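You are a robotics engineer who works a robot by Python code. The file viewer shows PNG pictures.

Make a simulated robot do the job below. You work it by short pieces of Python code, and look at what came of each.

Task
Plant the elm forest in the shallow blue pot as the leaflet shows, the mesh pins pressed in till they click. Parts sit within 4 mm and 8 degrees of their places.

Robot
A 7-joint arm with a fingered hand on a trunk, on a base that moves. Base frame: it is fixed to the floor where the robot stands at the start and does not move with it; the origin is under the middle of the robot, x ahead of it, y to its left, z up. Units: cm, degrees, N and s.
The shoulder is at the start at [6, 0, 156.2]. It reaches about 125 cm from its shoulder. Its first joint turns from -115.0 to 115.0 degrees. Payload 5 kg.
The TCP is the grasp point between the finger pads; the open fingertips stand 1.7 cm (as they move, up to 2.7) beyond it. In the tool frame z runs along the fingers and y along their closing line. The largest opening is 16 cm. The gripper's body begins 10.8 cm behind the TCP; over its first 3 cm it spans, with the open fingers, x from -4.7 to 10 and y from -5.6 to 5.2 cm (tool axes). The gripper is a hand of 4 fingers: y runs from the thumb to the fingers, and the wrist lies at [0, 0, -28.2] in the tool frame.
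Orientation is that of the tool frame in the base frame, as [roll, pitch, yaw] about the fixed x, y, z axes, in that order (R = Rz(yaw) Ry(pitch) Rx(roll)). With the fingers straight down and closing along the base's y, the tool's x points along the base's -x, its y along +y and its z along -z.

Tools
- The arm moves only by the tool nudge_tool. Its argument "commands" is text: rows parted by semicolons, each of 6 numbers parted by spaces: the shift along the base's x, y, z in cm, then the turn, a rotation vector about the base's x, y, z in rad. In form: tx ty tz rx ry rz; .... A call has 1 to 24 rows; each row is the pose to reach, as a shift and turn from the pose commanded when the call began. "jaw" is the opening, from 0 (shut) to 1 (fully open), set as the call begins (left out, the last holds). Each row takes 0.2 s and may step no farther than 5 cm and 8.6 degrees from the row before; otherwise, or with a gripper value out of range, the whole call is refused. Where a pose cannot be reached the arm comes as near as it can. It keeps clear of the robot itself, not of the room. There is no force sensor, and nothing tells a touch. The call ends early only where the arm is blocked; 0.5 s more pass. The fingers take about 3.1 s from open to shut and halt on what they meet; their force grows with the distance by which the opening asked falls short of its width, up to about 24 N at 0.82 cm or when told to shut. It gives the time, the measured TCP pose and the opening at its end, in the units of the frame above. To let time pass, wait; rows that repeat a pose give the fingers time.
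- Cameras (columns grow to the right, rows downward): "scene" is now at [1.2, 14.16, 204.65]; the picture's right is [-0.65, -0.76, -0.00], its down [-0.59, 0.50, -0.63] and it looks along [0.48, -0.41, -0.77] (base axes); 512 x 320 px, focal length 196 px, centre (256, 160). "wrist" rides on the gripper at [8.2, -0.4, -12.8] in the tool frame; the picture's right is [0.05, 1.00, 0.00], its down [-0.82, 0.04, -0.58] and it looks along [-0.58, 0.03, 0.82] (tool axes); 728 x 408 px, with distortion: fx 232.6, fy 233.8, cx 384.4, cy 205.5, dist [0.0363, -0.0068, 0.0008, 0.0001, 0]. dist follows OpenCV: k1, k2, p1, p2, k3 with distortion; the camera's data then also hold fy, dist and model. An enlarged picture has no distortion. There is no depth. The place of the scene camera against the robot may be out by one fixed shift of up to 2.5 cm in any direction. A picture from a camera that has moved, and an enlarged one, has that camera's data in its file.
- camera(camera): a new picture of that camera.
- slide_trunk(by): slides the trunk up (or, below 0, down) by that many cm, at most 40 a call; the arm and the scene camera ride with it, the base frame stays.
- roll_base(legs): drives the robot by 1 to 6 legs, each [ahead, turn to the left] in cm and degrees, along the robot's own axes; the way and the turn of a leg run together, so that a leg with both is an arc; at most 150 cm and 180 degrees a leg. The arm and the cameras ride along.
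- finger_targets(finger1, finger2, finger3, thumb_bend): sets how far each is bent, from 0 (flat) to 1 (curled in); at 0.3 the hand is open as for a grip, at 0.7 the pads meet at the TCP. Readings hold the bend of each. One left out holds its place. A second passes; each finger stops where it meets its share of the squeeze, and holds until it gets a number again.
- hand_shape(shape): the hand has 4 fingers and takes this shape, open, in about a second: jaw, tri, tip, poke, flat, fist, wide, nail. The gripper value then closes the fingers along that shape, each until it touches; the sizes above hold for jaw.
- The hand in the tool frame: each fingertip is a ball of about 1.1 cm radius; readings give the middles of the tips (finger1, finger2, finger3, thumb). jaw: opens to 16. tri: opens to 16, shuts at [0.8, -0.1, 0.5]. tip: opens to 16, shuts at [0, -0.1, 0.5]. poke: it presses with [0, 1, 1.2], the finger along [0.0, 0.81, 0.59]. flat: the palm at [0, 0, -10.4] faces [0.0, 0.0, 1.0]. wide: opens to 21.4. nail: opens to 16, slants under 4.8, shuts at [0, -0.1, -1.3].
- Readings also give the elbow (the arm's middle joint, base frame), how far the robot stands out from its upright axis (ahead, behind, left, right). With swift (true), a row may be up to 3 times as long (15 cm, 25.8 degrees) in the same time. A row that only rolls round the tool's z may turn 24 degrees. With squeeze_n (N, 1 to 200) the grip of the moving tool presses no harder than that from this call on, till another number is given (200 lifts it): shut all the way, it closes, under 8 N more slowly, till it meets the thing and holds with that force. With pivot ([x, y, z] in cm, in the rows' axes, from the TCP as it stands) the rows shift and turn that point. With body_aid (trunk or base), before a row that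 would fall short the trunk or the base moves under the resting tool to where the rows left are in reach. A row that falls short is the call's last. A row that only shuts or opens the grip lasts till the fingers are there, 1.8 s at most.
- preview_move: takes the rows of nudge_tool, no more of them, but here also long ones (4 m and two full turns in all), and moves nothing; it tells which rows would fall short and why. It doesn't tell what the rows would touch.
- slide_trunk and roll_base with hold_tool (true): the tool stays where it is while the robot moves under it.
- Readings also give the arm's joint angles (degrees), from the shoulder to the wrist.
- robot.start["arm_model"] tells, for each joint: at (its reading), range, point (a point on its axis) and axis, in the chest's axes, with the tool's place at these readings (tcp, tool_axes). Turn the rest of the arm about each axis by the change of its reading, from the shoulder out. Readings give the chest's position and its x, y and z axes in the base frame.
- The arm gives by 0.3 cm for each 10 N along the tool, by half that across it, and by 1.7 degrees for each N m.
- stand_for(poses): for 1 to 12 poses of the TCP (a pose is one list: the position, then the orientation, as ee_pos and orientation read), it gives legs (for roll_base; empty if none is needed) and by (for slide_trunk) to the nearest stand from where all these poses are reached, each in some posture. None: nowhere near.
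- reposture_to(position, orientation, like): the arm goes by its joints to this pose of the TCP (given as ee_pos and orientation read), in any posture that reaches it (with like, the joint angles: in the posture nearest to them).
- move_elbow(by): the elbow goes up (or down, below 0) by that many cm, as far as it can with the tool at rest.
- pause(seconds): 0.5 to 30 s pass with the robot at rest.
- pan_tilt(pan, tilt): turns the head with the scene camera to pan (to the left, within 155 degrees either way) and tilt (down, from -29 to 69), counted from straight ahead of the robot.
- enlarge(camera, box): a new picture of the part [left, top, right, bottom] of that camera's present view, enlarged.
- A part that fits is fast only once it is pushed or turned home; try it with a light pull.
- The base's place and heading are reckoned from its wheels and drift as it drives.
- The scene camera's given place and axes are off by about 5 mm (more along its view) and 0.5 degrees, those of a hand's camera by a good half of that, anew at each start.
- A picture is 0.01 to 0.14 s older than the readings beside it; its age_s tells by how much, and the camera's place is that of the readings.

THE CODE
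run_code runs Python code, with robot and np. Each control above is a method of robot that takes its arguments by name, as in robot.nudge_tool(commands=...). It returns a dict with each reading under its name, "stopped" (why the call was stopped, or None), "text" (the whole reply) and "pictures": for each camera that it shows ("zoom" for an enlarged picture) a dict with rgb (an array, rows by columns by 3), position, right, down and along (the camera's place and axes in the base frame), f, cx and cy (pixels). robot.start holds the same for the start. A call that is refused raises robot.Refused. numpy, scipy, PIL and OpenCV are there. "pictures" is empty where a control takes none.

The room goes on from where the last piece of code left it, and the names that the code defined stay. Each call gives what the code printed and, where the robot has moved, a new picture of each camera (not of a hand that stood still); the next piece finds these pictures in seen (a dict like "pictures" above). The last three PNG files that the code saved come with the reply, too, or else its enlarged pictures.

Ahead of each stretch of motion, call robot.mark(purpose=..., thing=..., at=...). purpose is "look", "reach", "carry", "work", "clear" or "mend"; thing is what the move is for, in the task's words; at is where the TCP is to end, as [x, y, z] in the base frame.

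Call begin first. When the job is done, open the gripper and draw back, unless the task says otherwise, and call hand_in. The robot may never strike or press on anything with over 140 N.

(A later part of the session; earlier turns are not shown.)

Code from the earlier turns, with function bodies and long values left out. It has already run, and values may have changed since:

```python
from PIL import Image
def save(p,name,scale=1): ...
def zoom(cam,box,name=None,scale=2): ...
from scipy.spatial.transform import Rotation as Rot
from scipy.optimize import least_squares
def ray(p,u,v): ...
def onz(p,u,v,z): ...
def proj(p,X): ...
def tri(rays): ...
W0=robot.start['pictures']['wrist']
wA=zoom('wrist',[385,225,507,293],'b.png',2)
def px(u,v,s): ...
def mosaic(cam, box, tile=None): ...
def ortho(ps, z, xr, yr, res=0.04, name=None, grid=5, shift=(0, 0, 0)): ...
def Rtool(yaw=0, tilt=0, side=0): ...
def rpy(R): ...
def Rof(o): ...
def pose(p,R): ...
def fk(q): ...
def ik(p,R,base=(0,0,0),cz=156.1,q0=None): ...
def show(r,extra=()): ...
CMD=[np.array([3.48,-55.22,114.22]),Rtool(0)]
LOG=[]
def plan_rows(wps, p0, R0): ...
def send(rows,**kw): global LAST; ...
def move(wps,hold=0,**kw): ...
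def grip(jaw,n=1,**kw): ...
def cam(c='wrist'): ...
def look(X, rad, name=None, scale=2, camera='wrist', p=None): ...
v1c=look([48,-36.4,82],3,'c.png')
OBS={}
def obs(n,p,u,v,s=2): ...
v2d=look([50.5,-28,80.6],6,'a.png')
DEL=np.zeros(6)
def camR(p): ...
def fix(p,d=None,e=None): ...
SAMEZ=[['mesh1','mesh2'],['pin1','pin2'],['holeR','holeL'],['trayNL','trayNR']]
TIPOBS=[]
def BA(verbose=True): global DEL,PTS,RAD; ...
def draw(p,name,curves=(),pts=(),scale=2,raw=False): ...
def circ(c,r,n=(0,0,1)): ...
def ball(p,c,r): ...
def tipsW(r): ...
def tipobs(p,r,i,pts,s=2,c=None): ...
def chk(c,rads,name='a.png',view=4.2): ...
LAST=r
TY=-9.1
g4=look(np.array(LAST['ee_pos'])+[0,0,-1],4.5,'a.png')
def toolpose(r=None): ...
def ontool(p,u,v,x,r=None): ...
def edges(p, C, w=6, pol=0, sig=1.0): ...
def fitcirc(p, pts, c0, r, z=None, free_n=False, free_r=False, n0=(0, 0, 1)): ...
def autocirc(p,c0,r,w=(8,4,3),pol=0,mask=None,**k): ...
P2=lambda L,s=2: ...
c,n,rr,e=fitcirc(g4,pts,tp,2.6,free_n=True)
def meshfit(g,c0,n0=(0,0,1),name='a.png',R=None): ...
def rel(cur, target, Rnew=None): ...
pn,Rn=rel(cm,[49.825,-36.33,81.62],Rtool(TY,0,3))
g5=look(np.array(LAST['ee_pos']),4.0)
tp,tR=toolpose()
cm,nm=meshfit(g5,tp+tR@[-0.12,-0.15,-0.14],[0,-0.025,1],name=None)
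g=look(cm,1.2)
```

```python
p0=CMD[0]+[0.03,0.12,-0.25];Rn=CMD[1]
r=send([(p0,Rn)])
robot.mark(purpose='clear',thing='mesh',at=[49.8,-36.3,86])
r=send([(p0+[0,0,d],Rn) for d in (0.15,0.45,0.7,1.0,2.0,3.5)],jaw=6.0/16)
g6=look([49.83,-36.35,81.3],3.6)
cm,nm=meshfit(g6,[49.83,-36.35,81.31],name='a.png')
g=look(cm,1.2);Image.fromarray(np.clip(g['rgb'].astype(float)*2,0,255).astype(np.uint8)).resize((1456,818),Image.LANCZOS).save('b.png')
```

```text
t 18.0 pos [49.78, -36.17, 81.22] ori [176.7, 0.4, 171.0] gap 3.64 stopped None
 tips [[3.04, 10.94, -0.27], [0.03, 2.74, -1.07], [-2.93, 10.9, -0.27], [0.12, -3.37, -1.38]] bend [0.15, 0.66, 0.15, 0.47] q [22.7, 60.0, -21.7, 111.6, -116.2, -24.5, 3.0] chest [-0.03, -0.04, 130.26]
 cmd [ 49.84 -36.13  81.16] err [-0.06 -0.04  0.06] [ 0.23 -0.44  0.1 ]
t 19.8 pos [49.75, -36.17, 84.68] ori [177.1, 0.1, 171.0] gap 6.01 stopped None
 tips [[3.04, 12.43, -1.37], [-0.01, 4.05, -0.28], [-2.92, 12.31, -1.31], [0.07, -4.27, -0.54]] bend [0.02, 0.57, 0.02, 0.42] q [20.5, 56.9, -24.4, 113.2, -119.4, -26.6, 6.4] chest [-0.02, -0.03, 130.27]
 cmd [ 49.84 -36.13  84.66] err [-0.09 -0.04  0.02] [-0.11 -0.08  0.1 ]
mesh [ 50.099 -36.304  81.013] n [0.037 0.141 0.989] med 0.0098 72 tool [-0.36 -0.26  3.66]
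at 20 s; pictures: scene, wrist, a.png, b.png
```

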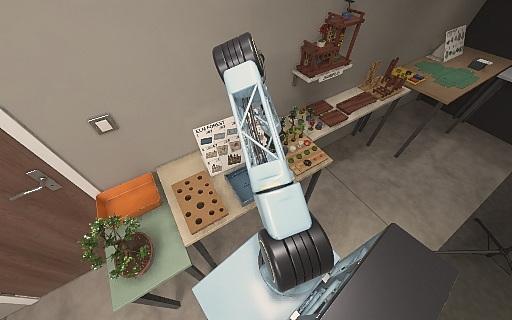

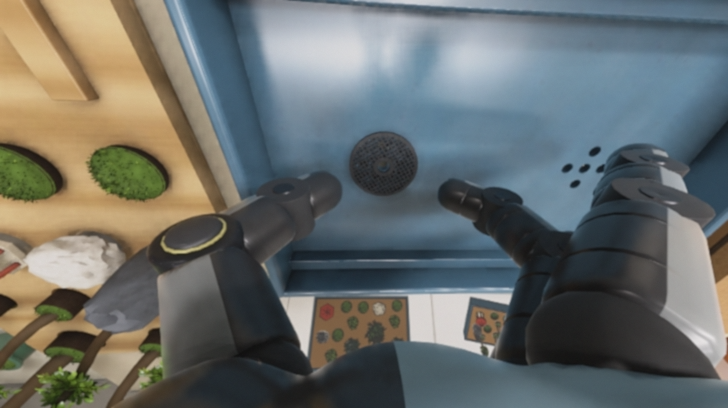

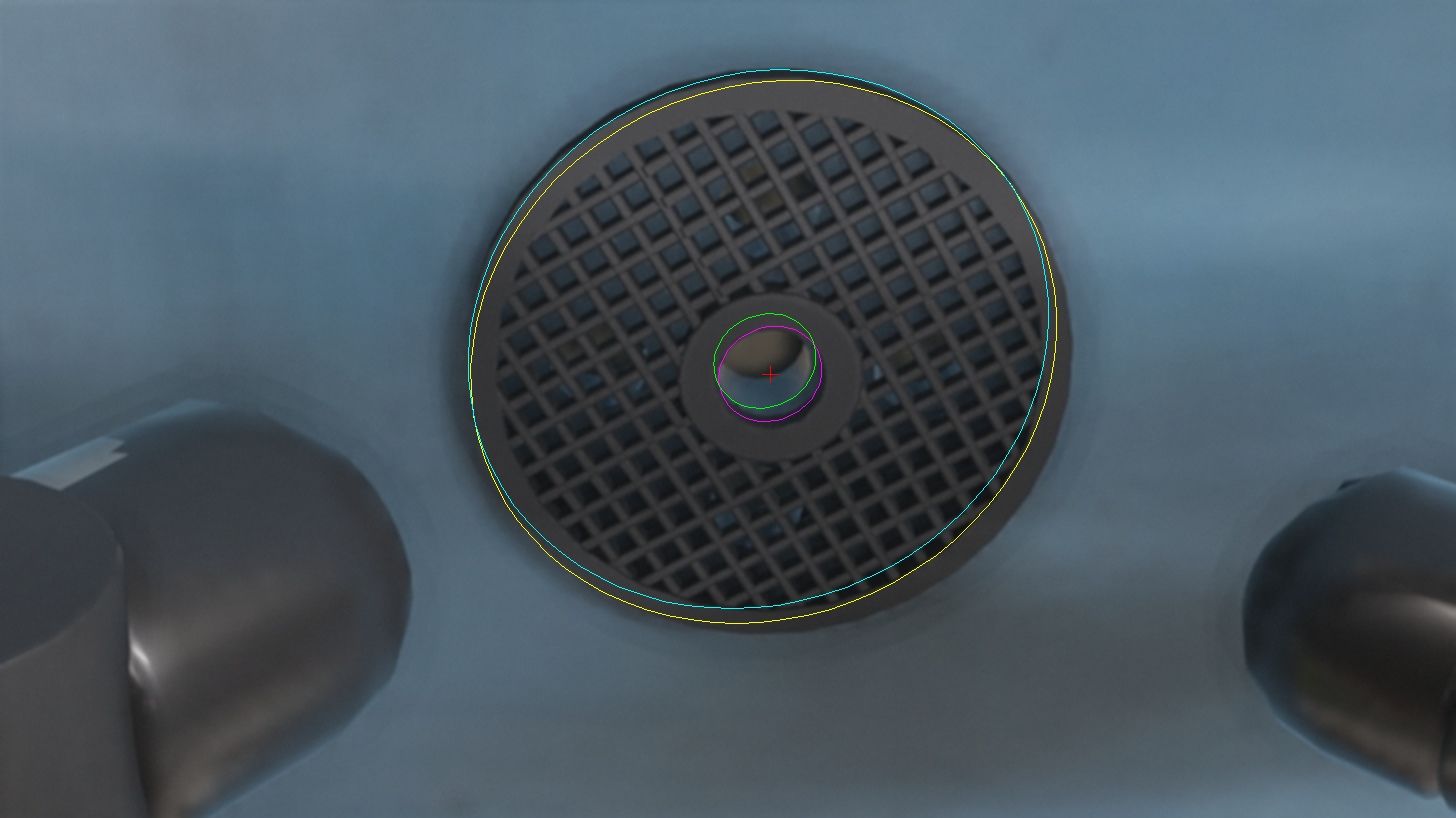

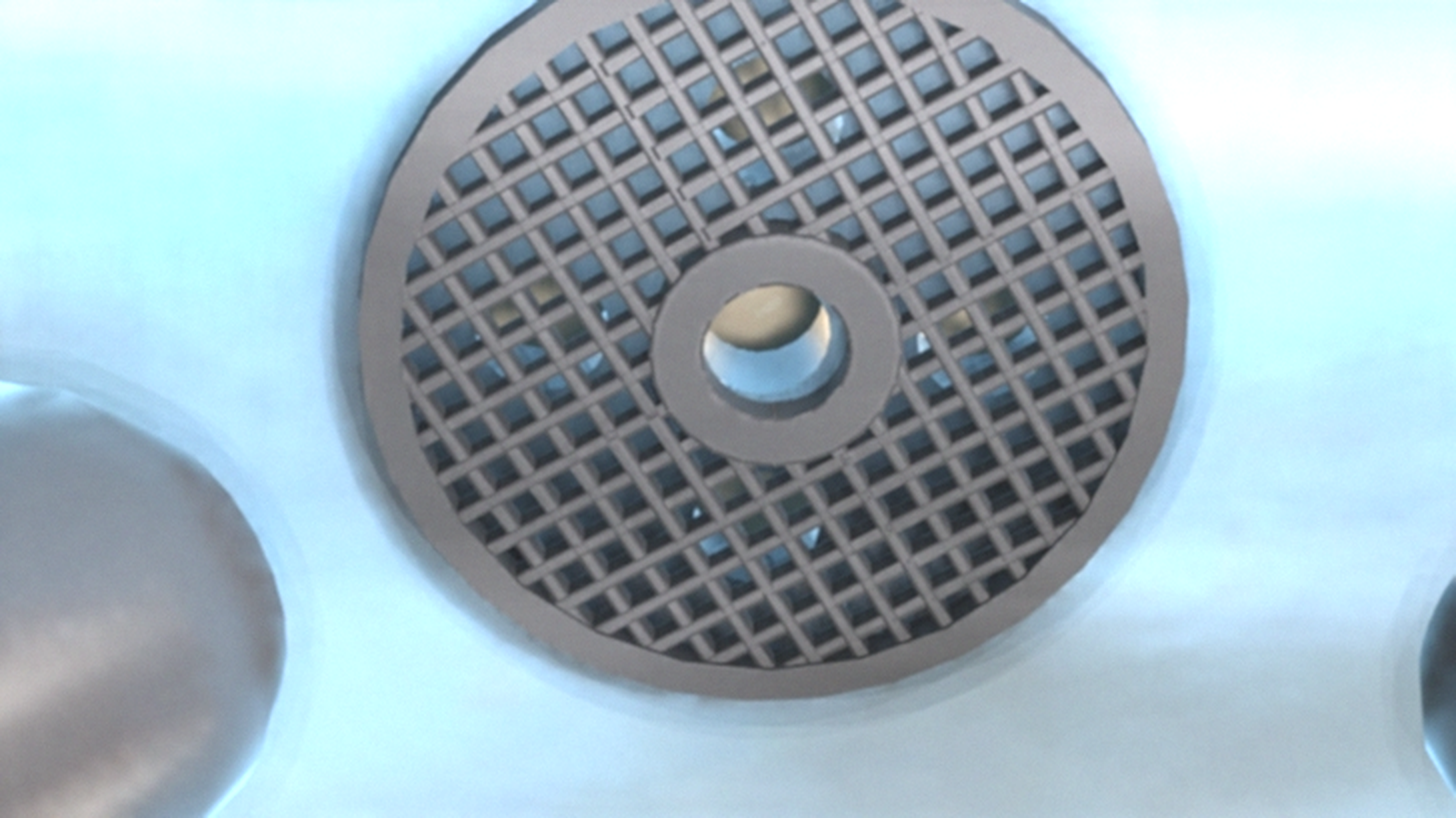

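```python
cR=onz(fix(g),*px(776,349,2),81.31);print('meshR',cR)
gl=look(PTS['holeL'],2.5,'b.png')
print(autocirc(gl,PTS['holeL'],0.41,z=81.06,w=(12,6,3),free_r=True))
robot.mark(purpose='reach',thing='mesh',at=[39.66,-59.5,82.3])
Rm=Rtool(44);tgt=PTS['mesh2']+0.07*Rm[:,1];tgt[2]=82.5
r=move([([48.5,-38.5,88.5],Rtool(-3),3.0,1),([41,-56,88.5],Rtool(38),3.5,1),(tgt+[0,0,2.6],Rm,2.2)],jaw=5.9/16,squeeze_n=8)
g7=look(PTS['mesh2'],3.6)
c2=autocirc(g7,PTS['mesh2'],0.777,z=82.49,w=(12,6,3));print(c2)
T=tipsW(LAST);draw(g7,'a.png',[circ(c2[0],2.595),circ(c2[0],.777),ball(g7,T[3],1.2),ball(g7,T[1],1.07)],[c2[0]])
```

```text
meshR [ 49.96944388 -36.30183041  81.31      ]
(array([ 52.49285709, -20.53353783,  81.06      ]), array([0., 0., 1.]), np.float64(0.4135803164862226), np.float64(0.0025999192443270924))
t 22.3 pos [39.47, -59.5, 84.95] ori [179.8, 0.1, -135.9] gap 5.88 stopped None
 tips [[2.98, 12.48, -1.59], [0.0, 4.04, -0.4], [-3.01, 12.44, -1.5], [0.07, -4.27, -0.54]] bend [0.01, 0.57, 0.01, 0.42] q [45.3, 60.5, -21.0, 96.4, -142.1, -30.6, -43.9] chest [-0.01, -0.03, 130.24]
 cmd [ 39.62 -59.47  85.1 ] err [-0.15 -0.03 -0.15] [0.21 0.07 0.1 ]
(array([ 39.56457392, -59.55265668,  82.49      ]), array([0., 0., 1.]), 0.777, np.float64(0.017876057779929677))
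at 22 s; pictures: scene, wrist, b.png, a.png
```

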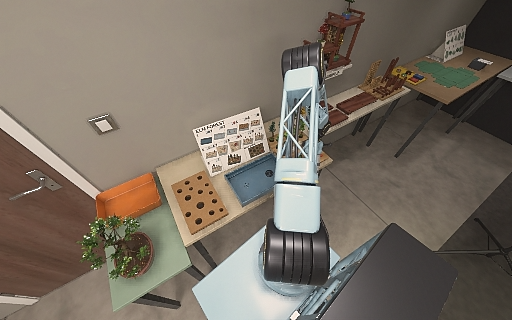

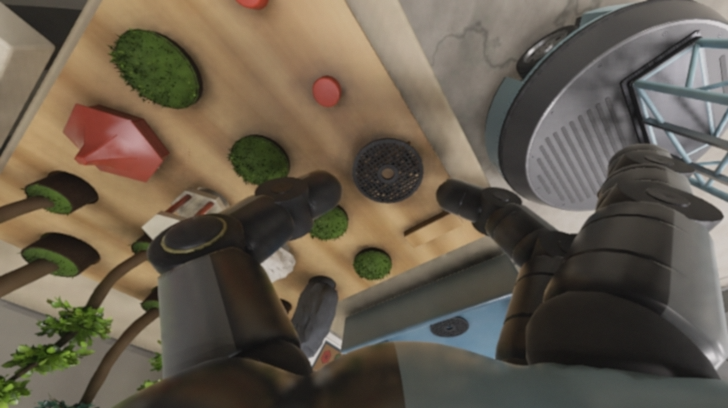

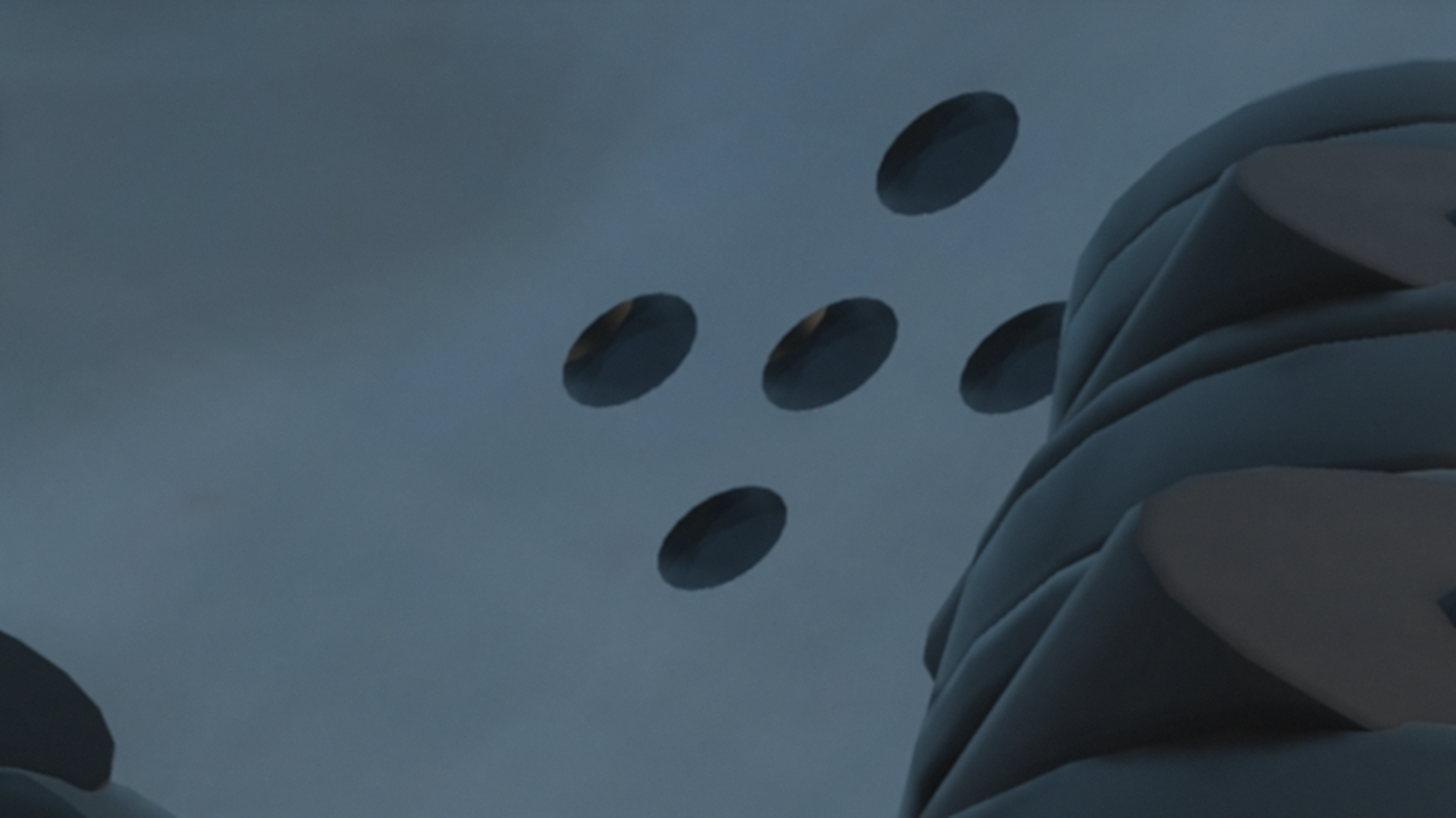

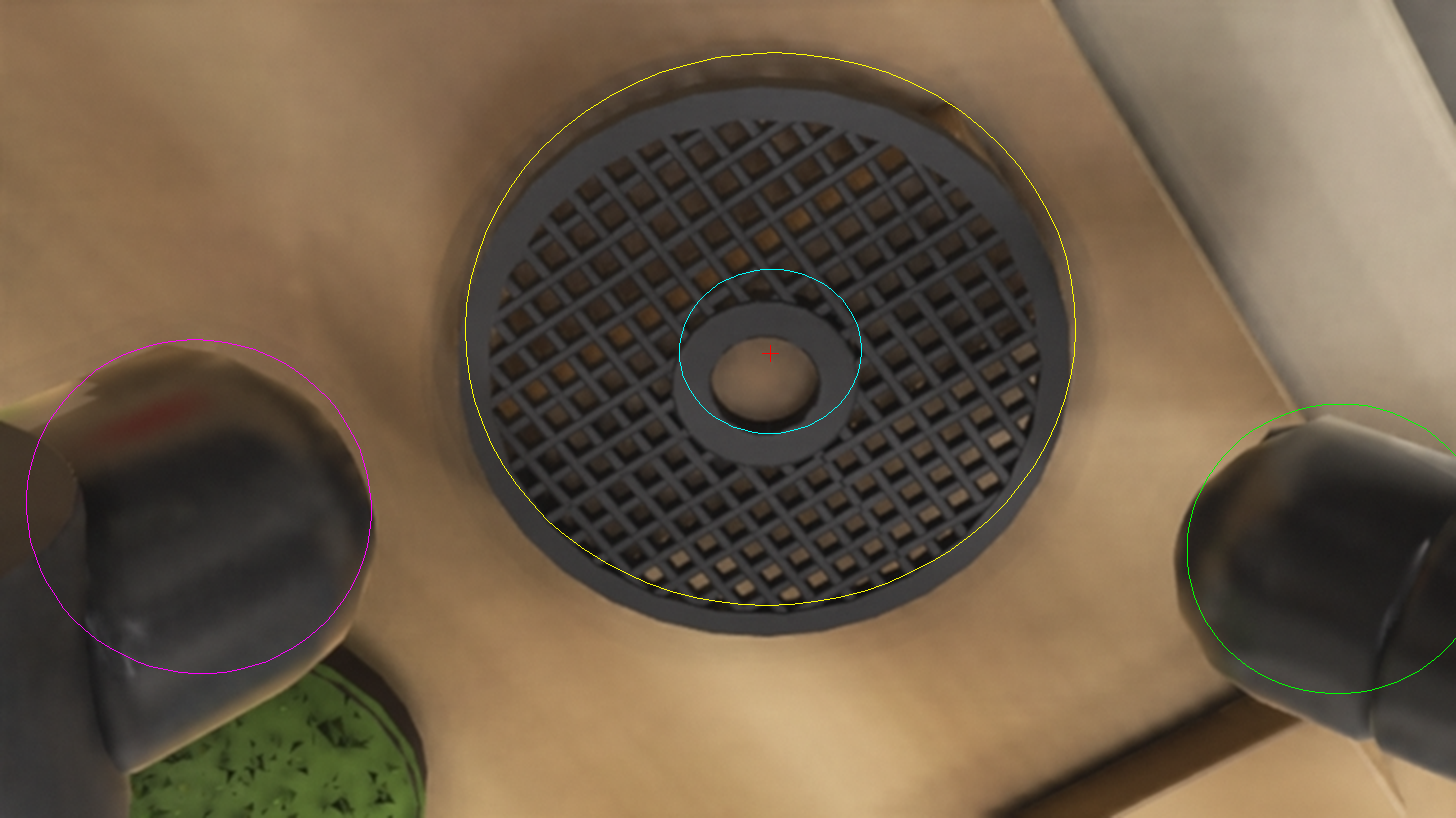

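```python
MP=[];MR=[]
for r_ in LOG:
    if 'wrist' in r_['pictures']:
        p_=r_['pictures']['wrist'];tp,tR=toolpose(r_);MP.append(tR.T@(p_['position']-tp));MR.append(tR.T@camR(p_))
print(len(MP));
if not MP:
    tp,tR=toolpose(robot.start);MP=[tR.T@(W0['position']-tp)];MR=[tR.T@camR(W0)]
MP0=np.mean(MP,0);MR0=Rot.from_matrix(np.array(MR)).mean().as_matrix();print(MP0,np.std(MP,0))
def toolof(p):
    R=camR(p)@MR0.T;return np.array(p['position'])-R@MP0,R
print(toolof(g7)[0],rpy(toolof(g7)[1]),CMD[0])
c2=onz(fix(g7),*px(765,383,2),82.49);print(c2)
v3a=look(PTS['pin1'],2,'a.png')
v3b=zoom('wrist',[50,20,292,200],'b.png')
V3=mosaic('wrist',[0,0,420,408])
Image.open('a.png').save('a.png');Image.open('b.png').save('b.png')
```

```text
0
[  8.20241501  -0.51       -12.83570364] [0. 0. 0.]
[ 39.52641474 -59.48054096  85.09612733] [ 1.79770043e+02  1.37217338e-01 -1.36037985e+02] [ 39.6158569  -59.47477556  85.1       ]
[ 39.79015805 -59.37784408  82.49      ]
at 22 s; pictures: a.png, b.png
```

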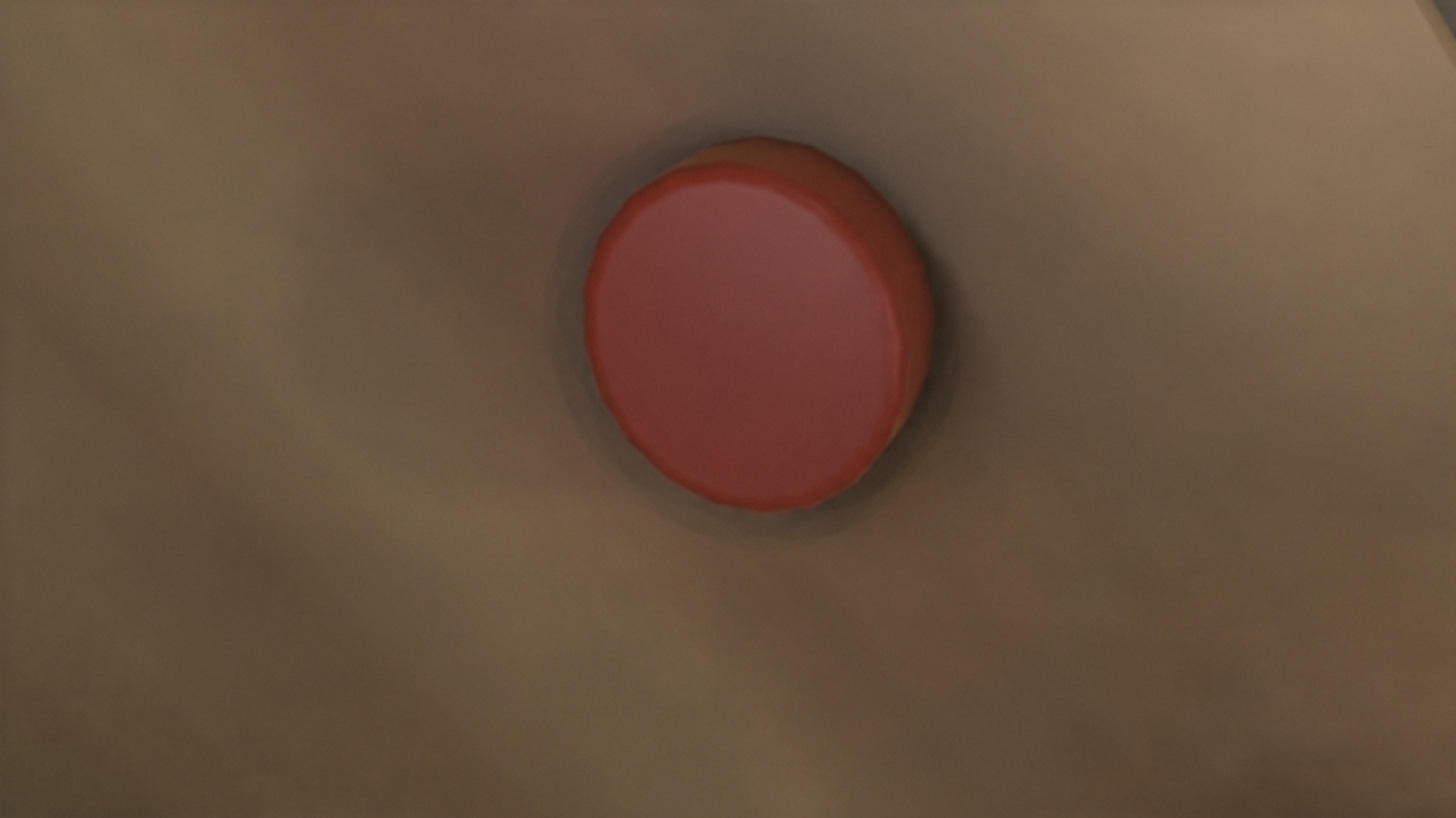

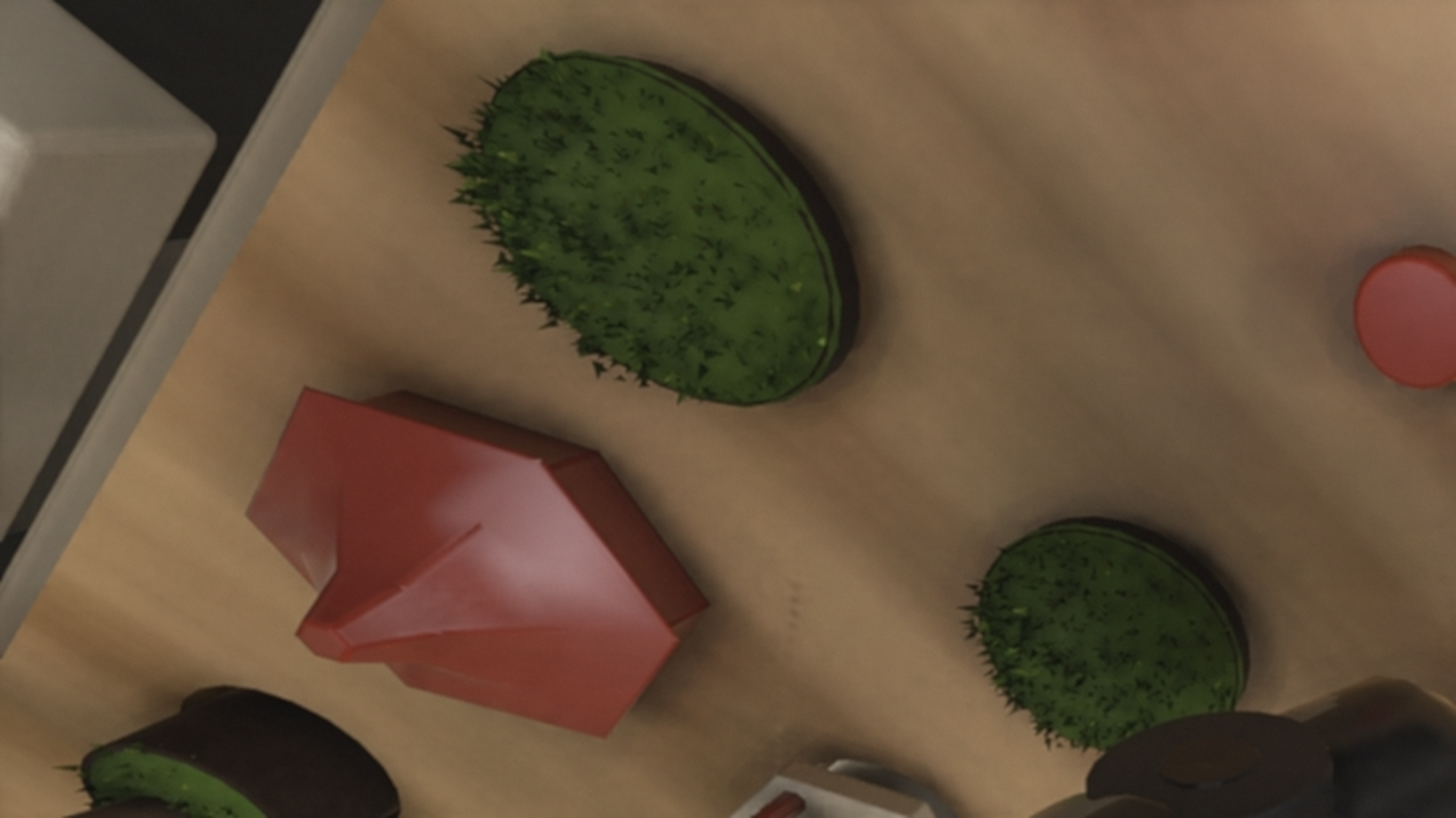

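```python
obs('mesh2',g7,765,383);obs('pin1',v3a,746,338);obs('holeL',gl,830,353)
tp,tR=toolof(g7)
p0=CMD[0]+(c2-tp)+0.07*Rm[:,1];p0[2]=82.5
r=move([(p0+[0,0,1.0],Rm,1.6),(p0,Rm,0.5)])
r=send([(p0-[0,0,d],Rm) for d in (0.15,0.25,0.3,0.3,0.3)],jaw=0,squeeze_n=8)
g8=chk(c2,[2.6])
```

```text
t 23.3 pos [39.8, -59.36, 82.56] ori [180.0, 0.0, -136.0] gap 5.88 stopped None
 tips [[2.98, 12.48, -1.59], [0.0, 4.04, -0.4], [-3.01, 12.44, -1.5], [0.07, -4.27, -0.54]] bend [0.01, 0.57, 0.01, 0.42] q [45.6, 62.7, -20.1, 95.6, -140.9, -28.9, -44.5] chest [-0.04, -0.04, 130.25]
 cmd [ 39.83 -59.32  82.5 ] err [-0.03 -0.04  0.06] [ 0.  0. -0.]
t 24.8 pos [39.7, -59.36, 82.18] ori [180.0, 0.0, -136.0] gap 4.21 stopped None
 tips [[3.02, 12.0, -1.11], [0.04, 2.77, -1.2], [-2.97, 11.94, -1.05], [-0.04, -3.68, -1.45]] bend [0.06, 0.66, 0.06, 0.47] q [45.6, 63.0, -20.0, 95.4, -140.8, -28.9, -44.6] chest [-0.04, -0.03, 130.24]
 cmd [ 39.83 -59.32  82.2 ] err [-0.13 -0.04 -0.02] [ 0.  0. -0.]
at 25 s; pictures: scene, wrist, a.png
```

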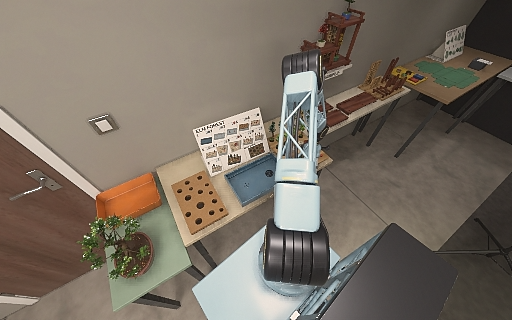

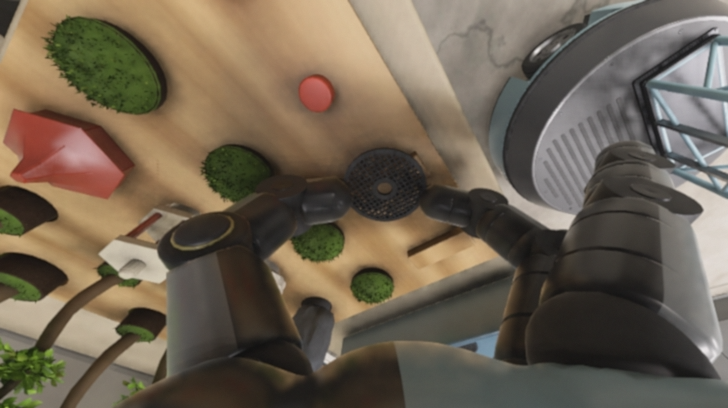

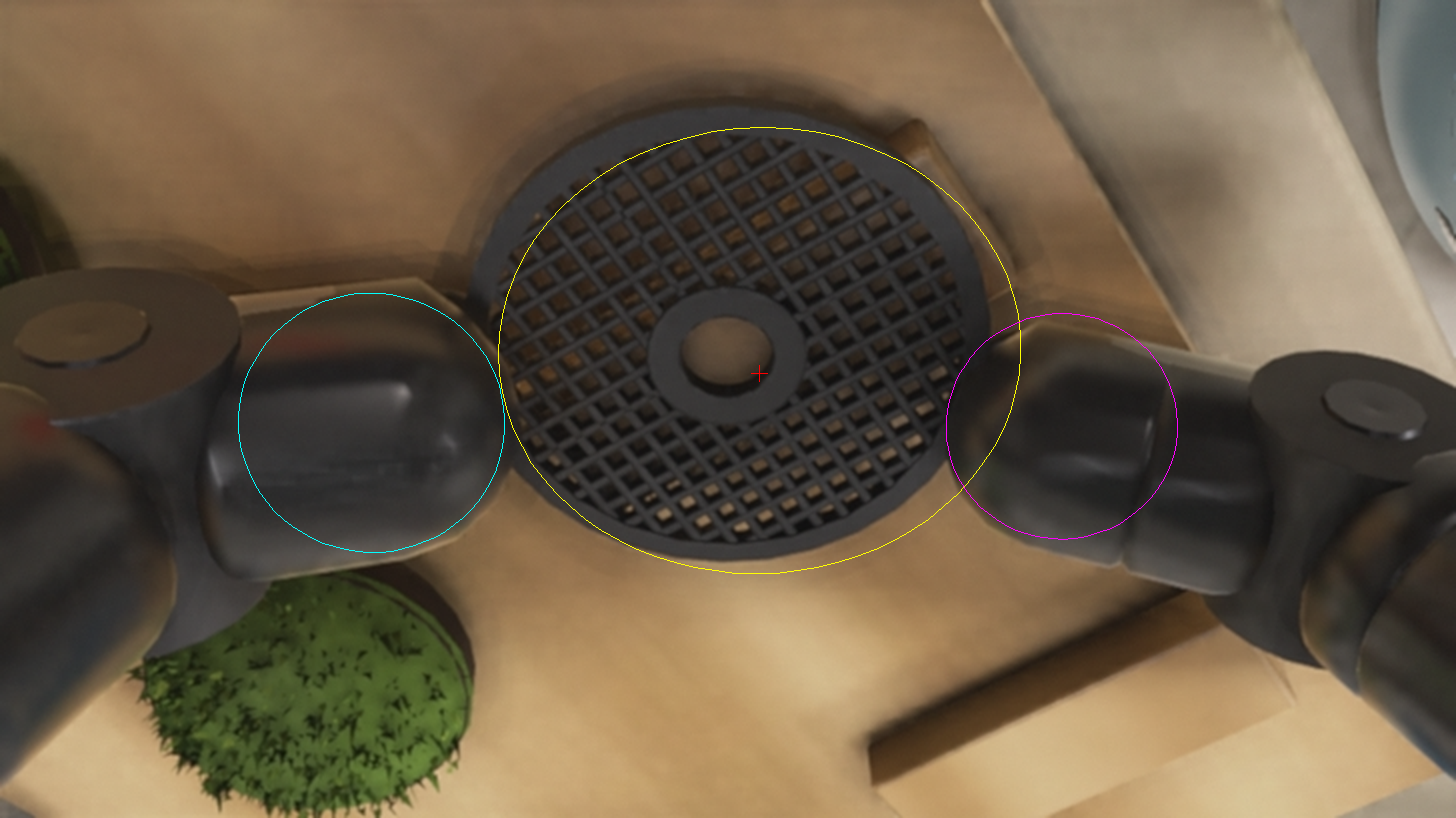

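```python
def prev(wps):
    rows=plan_rows(wps,*CMD)
    rows=rows if len(rows)<=24 else [rows[int(i)] for i in np.linspace(0,len(rows)-1,24)]
    s='; '.join(' '.join('%.4f'%v for v in np.r_[p-CMD[0],Rot.from_matrix(R@CMD[1].T).as_rotvec()]) for p,R in rows)
    t=robot.preview_move(commands=s)['text'];print(len(rows),t);return t
hL=np.array([52.44,-20.54,81.06]);RL=Rtool(165,0,3)
p0=CMD[0].copy()
wps=[(p0+[0,0,2.4],Rm,0.8),([40.5,-57,88.5],Rtool(55),2.5,1),([49,-28,89],Rtool(143),3.0,1),([hL[0],hL[1],86.0],RL,2.5)]
prev(wps)
print(ik([hL[0],hL[1],82],RL,cz=130.2,q0=np.array([0,56,-25,114,-118,-23,-150])))
```

```text
20 every row is in reach
fingertips at the last pose, as now bent (base frame): [[52.2, -32.8, 87.7], [51.7, -23.2, 87.3], [46.4, -31.3, 87.7], [53.4, -17.0, 87.2]]
(array([  10.32877225,   55.46534043,  -13.16576898,  121.69917835,
       -113.35202991,   -8.53713112, -159.27735347]), np.float64(0.0012683051634522072))
at 25 s; pictures: scene, wrist
```

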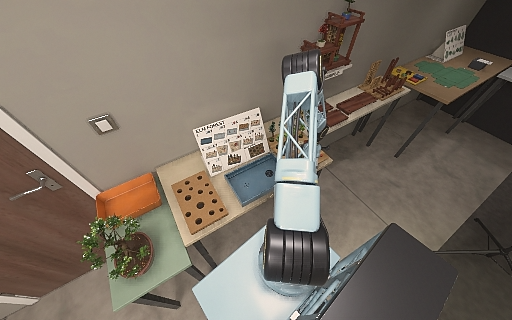

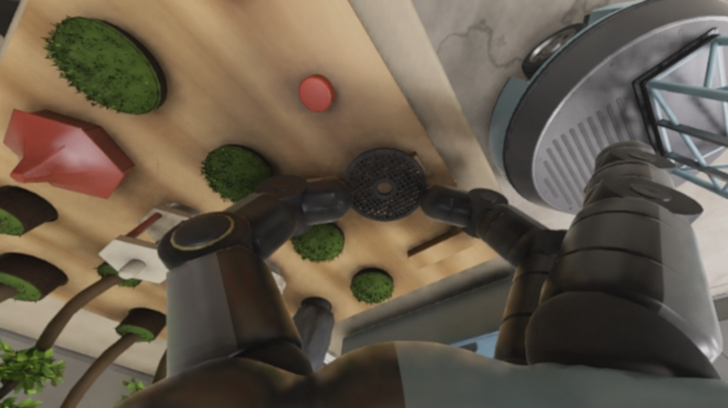

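```python
robot.mark(purpose='carry',thing='mesh',at=[52.44,-20.54,81.3])
RL=Rtool(163,0,3);wps[-1]=([hL[0],hL[1],86.3],RL,2.5)
r=move(wps,hold=1)
g9=look(np.array(LAST['ee_pos'])+[0,0,-1],4.5)
tp,tR=toolof(g9)
print(tp,rpy(tR))
draw(g9,'a.png',[circ(tp+tR@[0,-0.3,-0.2],2.595,-tR[:,2]),circ(hL,0.41)])
```

```text
t 29.5 pos [52.3, -20.49, 86.18] ori [177.1, 0.0, -17.3] gap 4.21 stopped None
 tips [[3.03, 10.81, -0.16], [0.04, 2.77, -1.2], [-2.96, 10.82, -0.27], [0.0, -3.53, -1.47]] bend [0.16, 0.66, 0.16, 0.45] q [12.2, 49.9, -11.3, 123.8, -139.7, -8.9, -132.2] chest [0.0, 0.01, 130.27]
 cmd [ 52.44 -20.54  86.3 ] err [-0.14  0.05 -0.12] [ 0.1  -0.03 -0.3 ]
[ 52.25990219 -20.62147718  86.2254652 ] [177.01160098   0.18899213 -17.38337507]
at 29 s; pictures: scene, wrist, a.png
```

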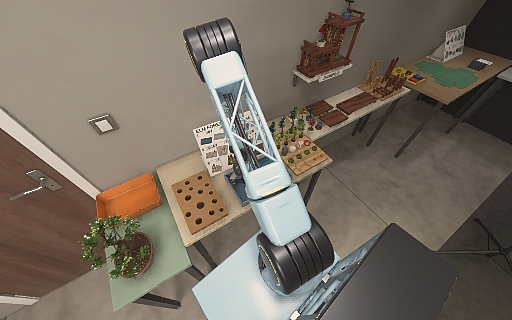

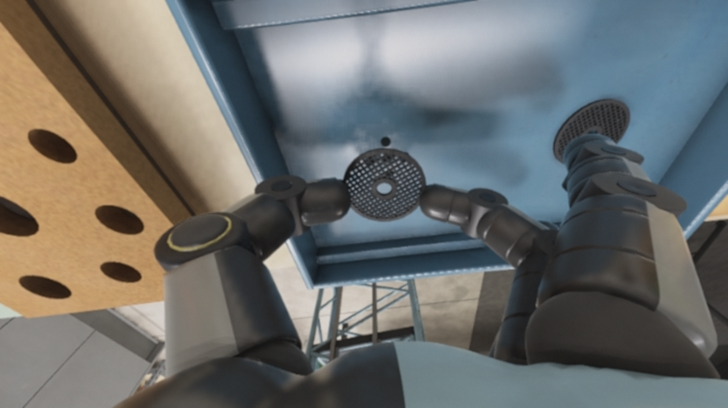

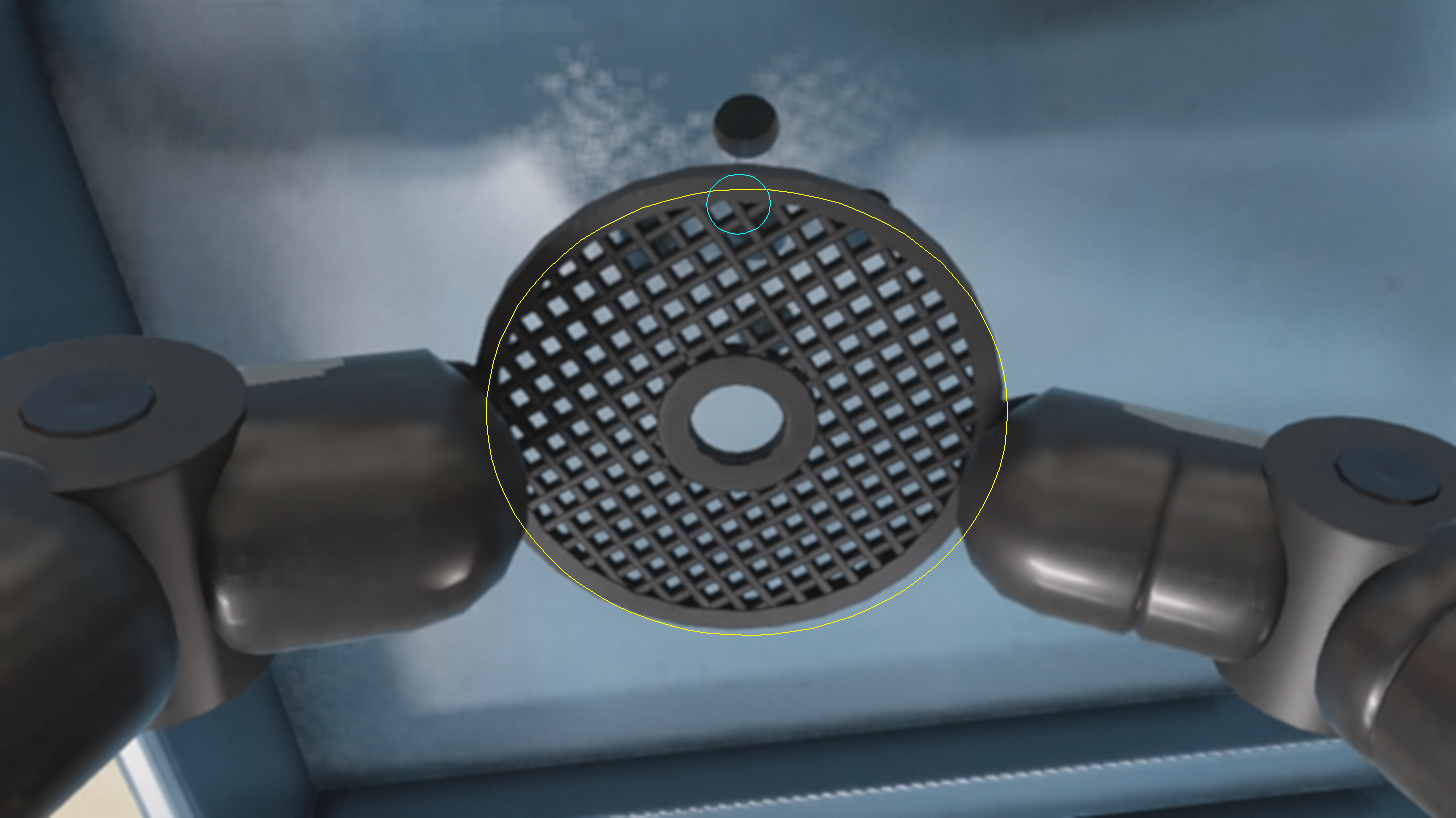

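```python
print(onz(fix(g9),*px(746,126,2),81.06))
# outer drains in earlier views
obs('holeLfar',g9,746,126);obs('holeLfar',gl,722.5,538);obs('holeLfar',v2d,884.5,722);obs('holeLfar',wA,1260,635)
obs('holeLright',gl,630,350);obs('holeLright',v2d,933,648);obs('holeLright',wA,1234,593)
obs('holeLnear',gl,947.5,153.5);obs('holeLnear',v2d,1066,661.5);obs('holeLnear',wA,1311,565)
obs('holeRnear',g4,760,148);obs('holeRnear',v2d,510,37);obs('holeRnear',wA,703.5,477.5);obs('holeRnear',v1c,758,368)
obs('meshR',g,776,349)
SAMEZ[2]=['holeR','holeL','holeLfar','holeLright','holeLnear','holeRnear']
import inspect
def BA(verbose=True,sp=0.06,sr=0.12):
    global DEL,PTS,RAD,VE
    names=[n for n,o in OBS.items() if len(o)>1]
    key=lambda p:tuple(np.round(p['position'],2))
    keys=sorted({key(a[0]) for n in names for a in OBS[n]})
    X0=np.array([tri([ray(fix(a[0]),*a[1:]) for a in OBS[n]])[0] for n in names])
    base={}
    for n in names:
        for p,u,v in OBS[n]:
            if key(p) not in base: base[key(p)]=(np.array(p['position']),camR(p),toolof(p)[0])
    ob=[(i,keys.index(key(p)),(u-p['cx'])/p['f'],(v-p['cy'])/p['f']) for i,n in enumerate(names) for p,u,v in OBS[n]]
    I=np.array([o[0] for o in ob]);K=np.array([o[1] for o in ob]);UV=np.array([o[2:] for o in ob])
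    BP=np.array([base[k][0] for k in keys]);BR=np.array([base[k][1] for k in keys]);BT=np.array([base[k][2] for k in keys])
    nk=len(keys)
    def f(x):
        d=x[:6];rad=x[6:8];E=x[8:8+6*nk].reshape(-1,6);X=x[8+6*nk:].reshape(-1,3)
        RE=Rot.from_rotvec(np.radians(E[:,3:])).as_matrix()
        Pk=BT+np.einsum('kij,kj->ki',RE,BP+BR@d[:3]-BT)+E[:,:3];Rk=RE@BR@Rot.from_rotvec(np.radians(d[3:])).as_matrix()
        Y=np.einsum('kji,kj->ki',Rk[K],X[I]-Pk[K])
        res=[d[:3]/0.3,d[3:]/0.3,(E[:,:3]/sp).ravel(),(E[:,3:]/sr).ravel(),[(rad[0]-1.07)/0.05,(rad[1]-1.18)/0.05],((Y[:,:2]/Y[:,2:]-UV)/0.0006).ravel()]
        for g_ in SAMEZ:
            g_=[n for n in g_ if n in names]
            res.append([(X[names.index(n)][2]-X[names.index(g_[0])][2])/0.015 for n in g_[1:]])
        for p,tp,tR,c,ri,pts in TIPOBS:
            tp,tR=toolof(p);C=tp+tR@c;q=fix(p,d)
            res.append([(np.linalg.norm(np.cross(C-q['position'],ray(q,u,v)[1]))-rad[ri])/0.12 for u,v in pts])
        return np.concatenate(res)
    s=least_squares(f,np.r_[DEL,1.07,1.18,np.zeros(6*nk),X0.ravel()])
    DEL=s.x[:6];RAD=s.x[6:8];X=s.x[8+6*nk:].reshape(-1,3);PTS.update(dict(zip(names,X)))
    sd=np.sqrt(np.diag(np.linalg.inv(s.jac.T@s.jac)));VE=dict(zip(keys,s.x[8:8+6*nk].reshape(-1,6)))
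    if verbose:
        print('cost',round(2*s.cost,1),'dof',len(s.fun)-len(s.x),'DEL',DEL.round(3),'sd',sd[:6].round(3),'rad',RAD.round(3))
        for k,e in VE.items(): print('  view',np.array(k),e.round(2))
        for n,x_,d_ in zip(names,X,sd[8+6*nk:].reshape(-1,3)): print(' ',n,x_.round(2),d_.round(2))
BA()
gR=look([49.97,-36.3,81.3],3.5,'a.png')
```

```text
[ 53.42544039 -20.8939915   81.06      ]
cost 20.8 dof 66 DEL [-0.268  0.239  0.17  -0.306 -0.277 -0.039] sd [0.052 0.055 0.102 0.1   0.104 0.132] rad [1.08  1.177]
  view [ -4.71 -55.7  127.05] [ 0.01 -0.02  0.01  0.02 -0.02 -0.13]
  view [ 21.99 -55.72 118.86] [ 0.02  0.    0.03 -0.03 -0.03  0.04]
  view [ 33.99 -65.6   97.91] [-0.03 -0.01 -0.06  0.    0.   -0.01]
  view [ 34.32 -58.31 103.3 ] [ 0.    0.07  0.01 -0.01 -0.02  0.03]
  view [ 41.62 -35.34  97.75] [ 0.03 -0.08  0.01 -0.02 -0.01  0.01]
  view [ 41.71 -35.9   97.35] [-0.05  0.03  0.01  0.02  0.01  0.05]
  view [ 60.48 -21.96  98.99] [ 0.02  0.01 -0.01  0.   -0.01  0.  ]
  mesh1 [ 40.65 -52.86  82.71] [0.05 0.05 0.11]
  mesh2 [ 39.67 -59.56  82.71] [0.06 0.05 0.11]
  pin2 [ 37.98 -71.44  82.63] [0.08 0.07 0.14]
  pin1 [ 38.74 -66.    82.63] [0.07 0.06 0.14]
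  holeR [ 49.73 -36.45  81.23] [0.04 0.04 0.11]
  holeL [ 52.19 -20.65  81.23] [0.05 0.05 0.11]
  trayNL [ 37.78 -48.22  81.61] [0.05 0.05 0.11]
  trayNR [ 34.02 -74.95  81.61] [0.09 0.08 0.12]
  tabNL [ 37.74 -48.26  80.25] [0.08 0.05 0.16]
  holeLfar [ 53.58 -20.85  81.24] [0.05 0.05 0.11]
  holeLright [ 51.98 -22.02  81.23] [0.05 0.05 0.11]
  holeLnear [ 50.81 -20.44  81.23] [0.05 0.05 0.11]
  holeRnear [ 48.35 -36.23  81.23] [0.04 0.04 0.11]
at 29 s; pictures: a.png
```

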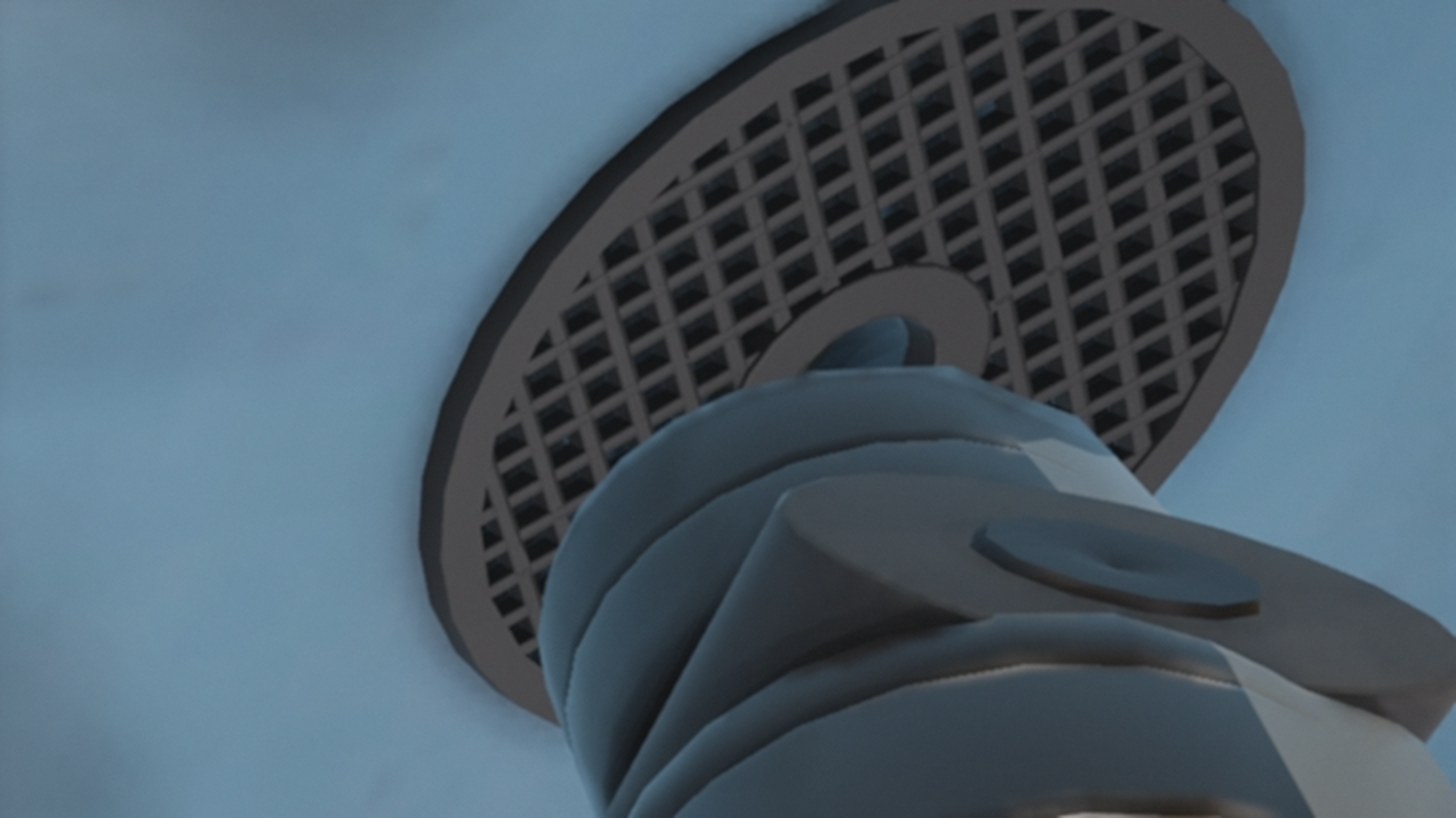

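```python
def rel(cur,target,p,Rnew=None):
    Rn=CMD[1] if Rnew is None else Rnew;dR=Rn@CMD[1].T
    tp,_=toolof(p)
    return CMD[0]+(np.array(target)-dR@(np.array(cur)-tp)-tp),Rn
ZF=81.23
tp,tR=toolof(g9)
o,d=ray(fix(g9),*px(737,424,2));ot,dt=tR.T@(o-tp),tR.T@d;c0=o+d*(-0.35-ot[2])/dt[2]
cm,nm=meshfit(g9,c0,-tR[:,2],name='b.png')
MT=tR.T@(cm-tp);print(MT)
far=onz(fix(g9),*px(746,126,2),ZF);tg=far-(PTS['holeLfar']-PTS['holeL']);print(tg)
pn,Rn=rel(cm,[tg[0],tg[1],ZF+0.3+0.45],g9)
print(pn)
r=move([(pn+[0,0,1.0],Rn,1.6),(pn,Rn,0.5)])
g10=look(np.array(LAST['ee_pos']),3.0);tp,tR=toolof(g10);cm=tp+tR@MT;print(cm)
draw(g10,'a.png',[circ(cm,0.458,nm),circ(cm,2.595,nm),circ(tg,0.41)],[cm])
```

```text
mesh [ 52.69  -20.261  86.669] n [0.008 0.031 0.999] med 0.0054 119 tool [ 0.3  -0.31 -0.51]
[ 0.30128189 -0.44908228 -0.46906037]
[ 52.16073231 -20.65683101  81.22784362]
[ 51.91061633 -20.93622917  81.61052086]
t 31.0 pos [51.74, -20.77, 81.58] ori [177.1, 0.2, -16.9] gap 4.21 stopped None
 tips [[3.03, 10.81, -0.16], [0.04, 2.77, -1.2], [-2.96, 10.82, -0.27], [0.0, -3.53, -1.47]] bend [0.16, 0.66, 0.16, 0.45] q [16.6, 55.0, -6.9, 122.0, -139.4, -4.2, -134.2] chest [-0.03, -0.02, 130.27]
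 cmd [ 51.91 -20.94  81.61] err [-0.17  0.17 -0.03] [0.15 0.16 0.1 ]
[ 52.16068261 -20.56804867  82.05133374]
at 31 s; pictures: scene, wrist, b.png, a.png
```

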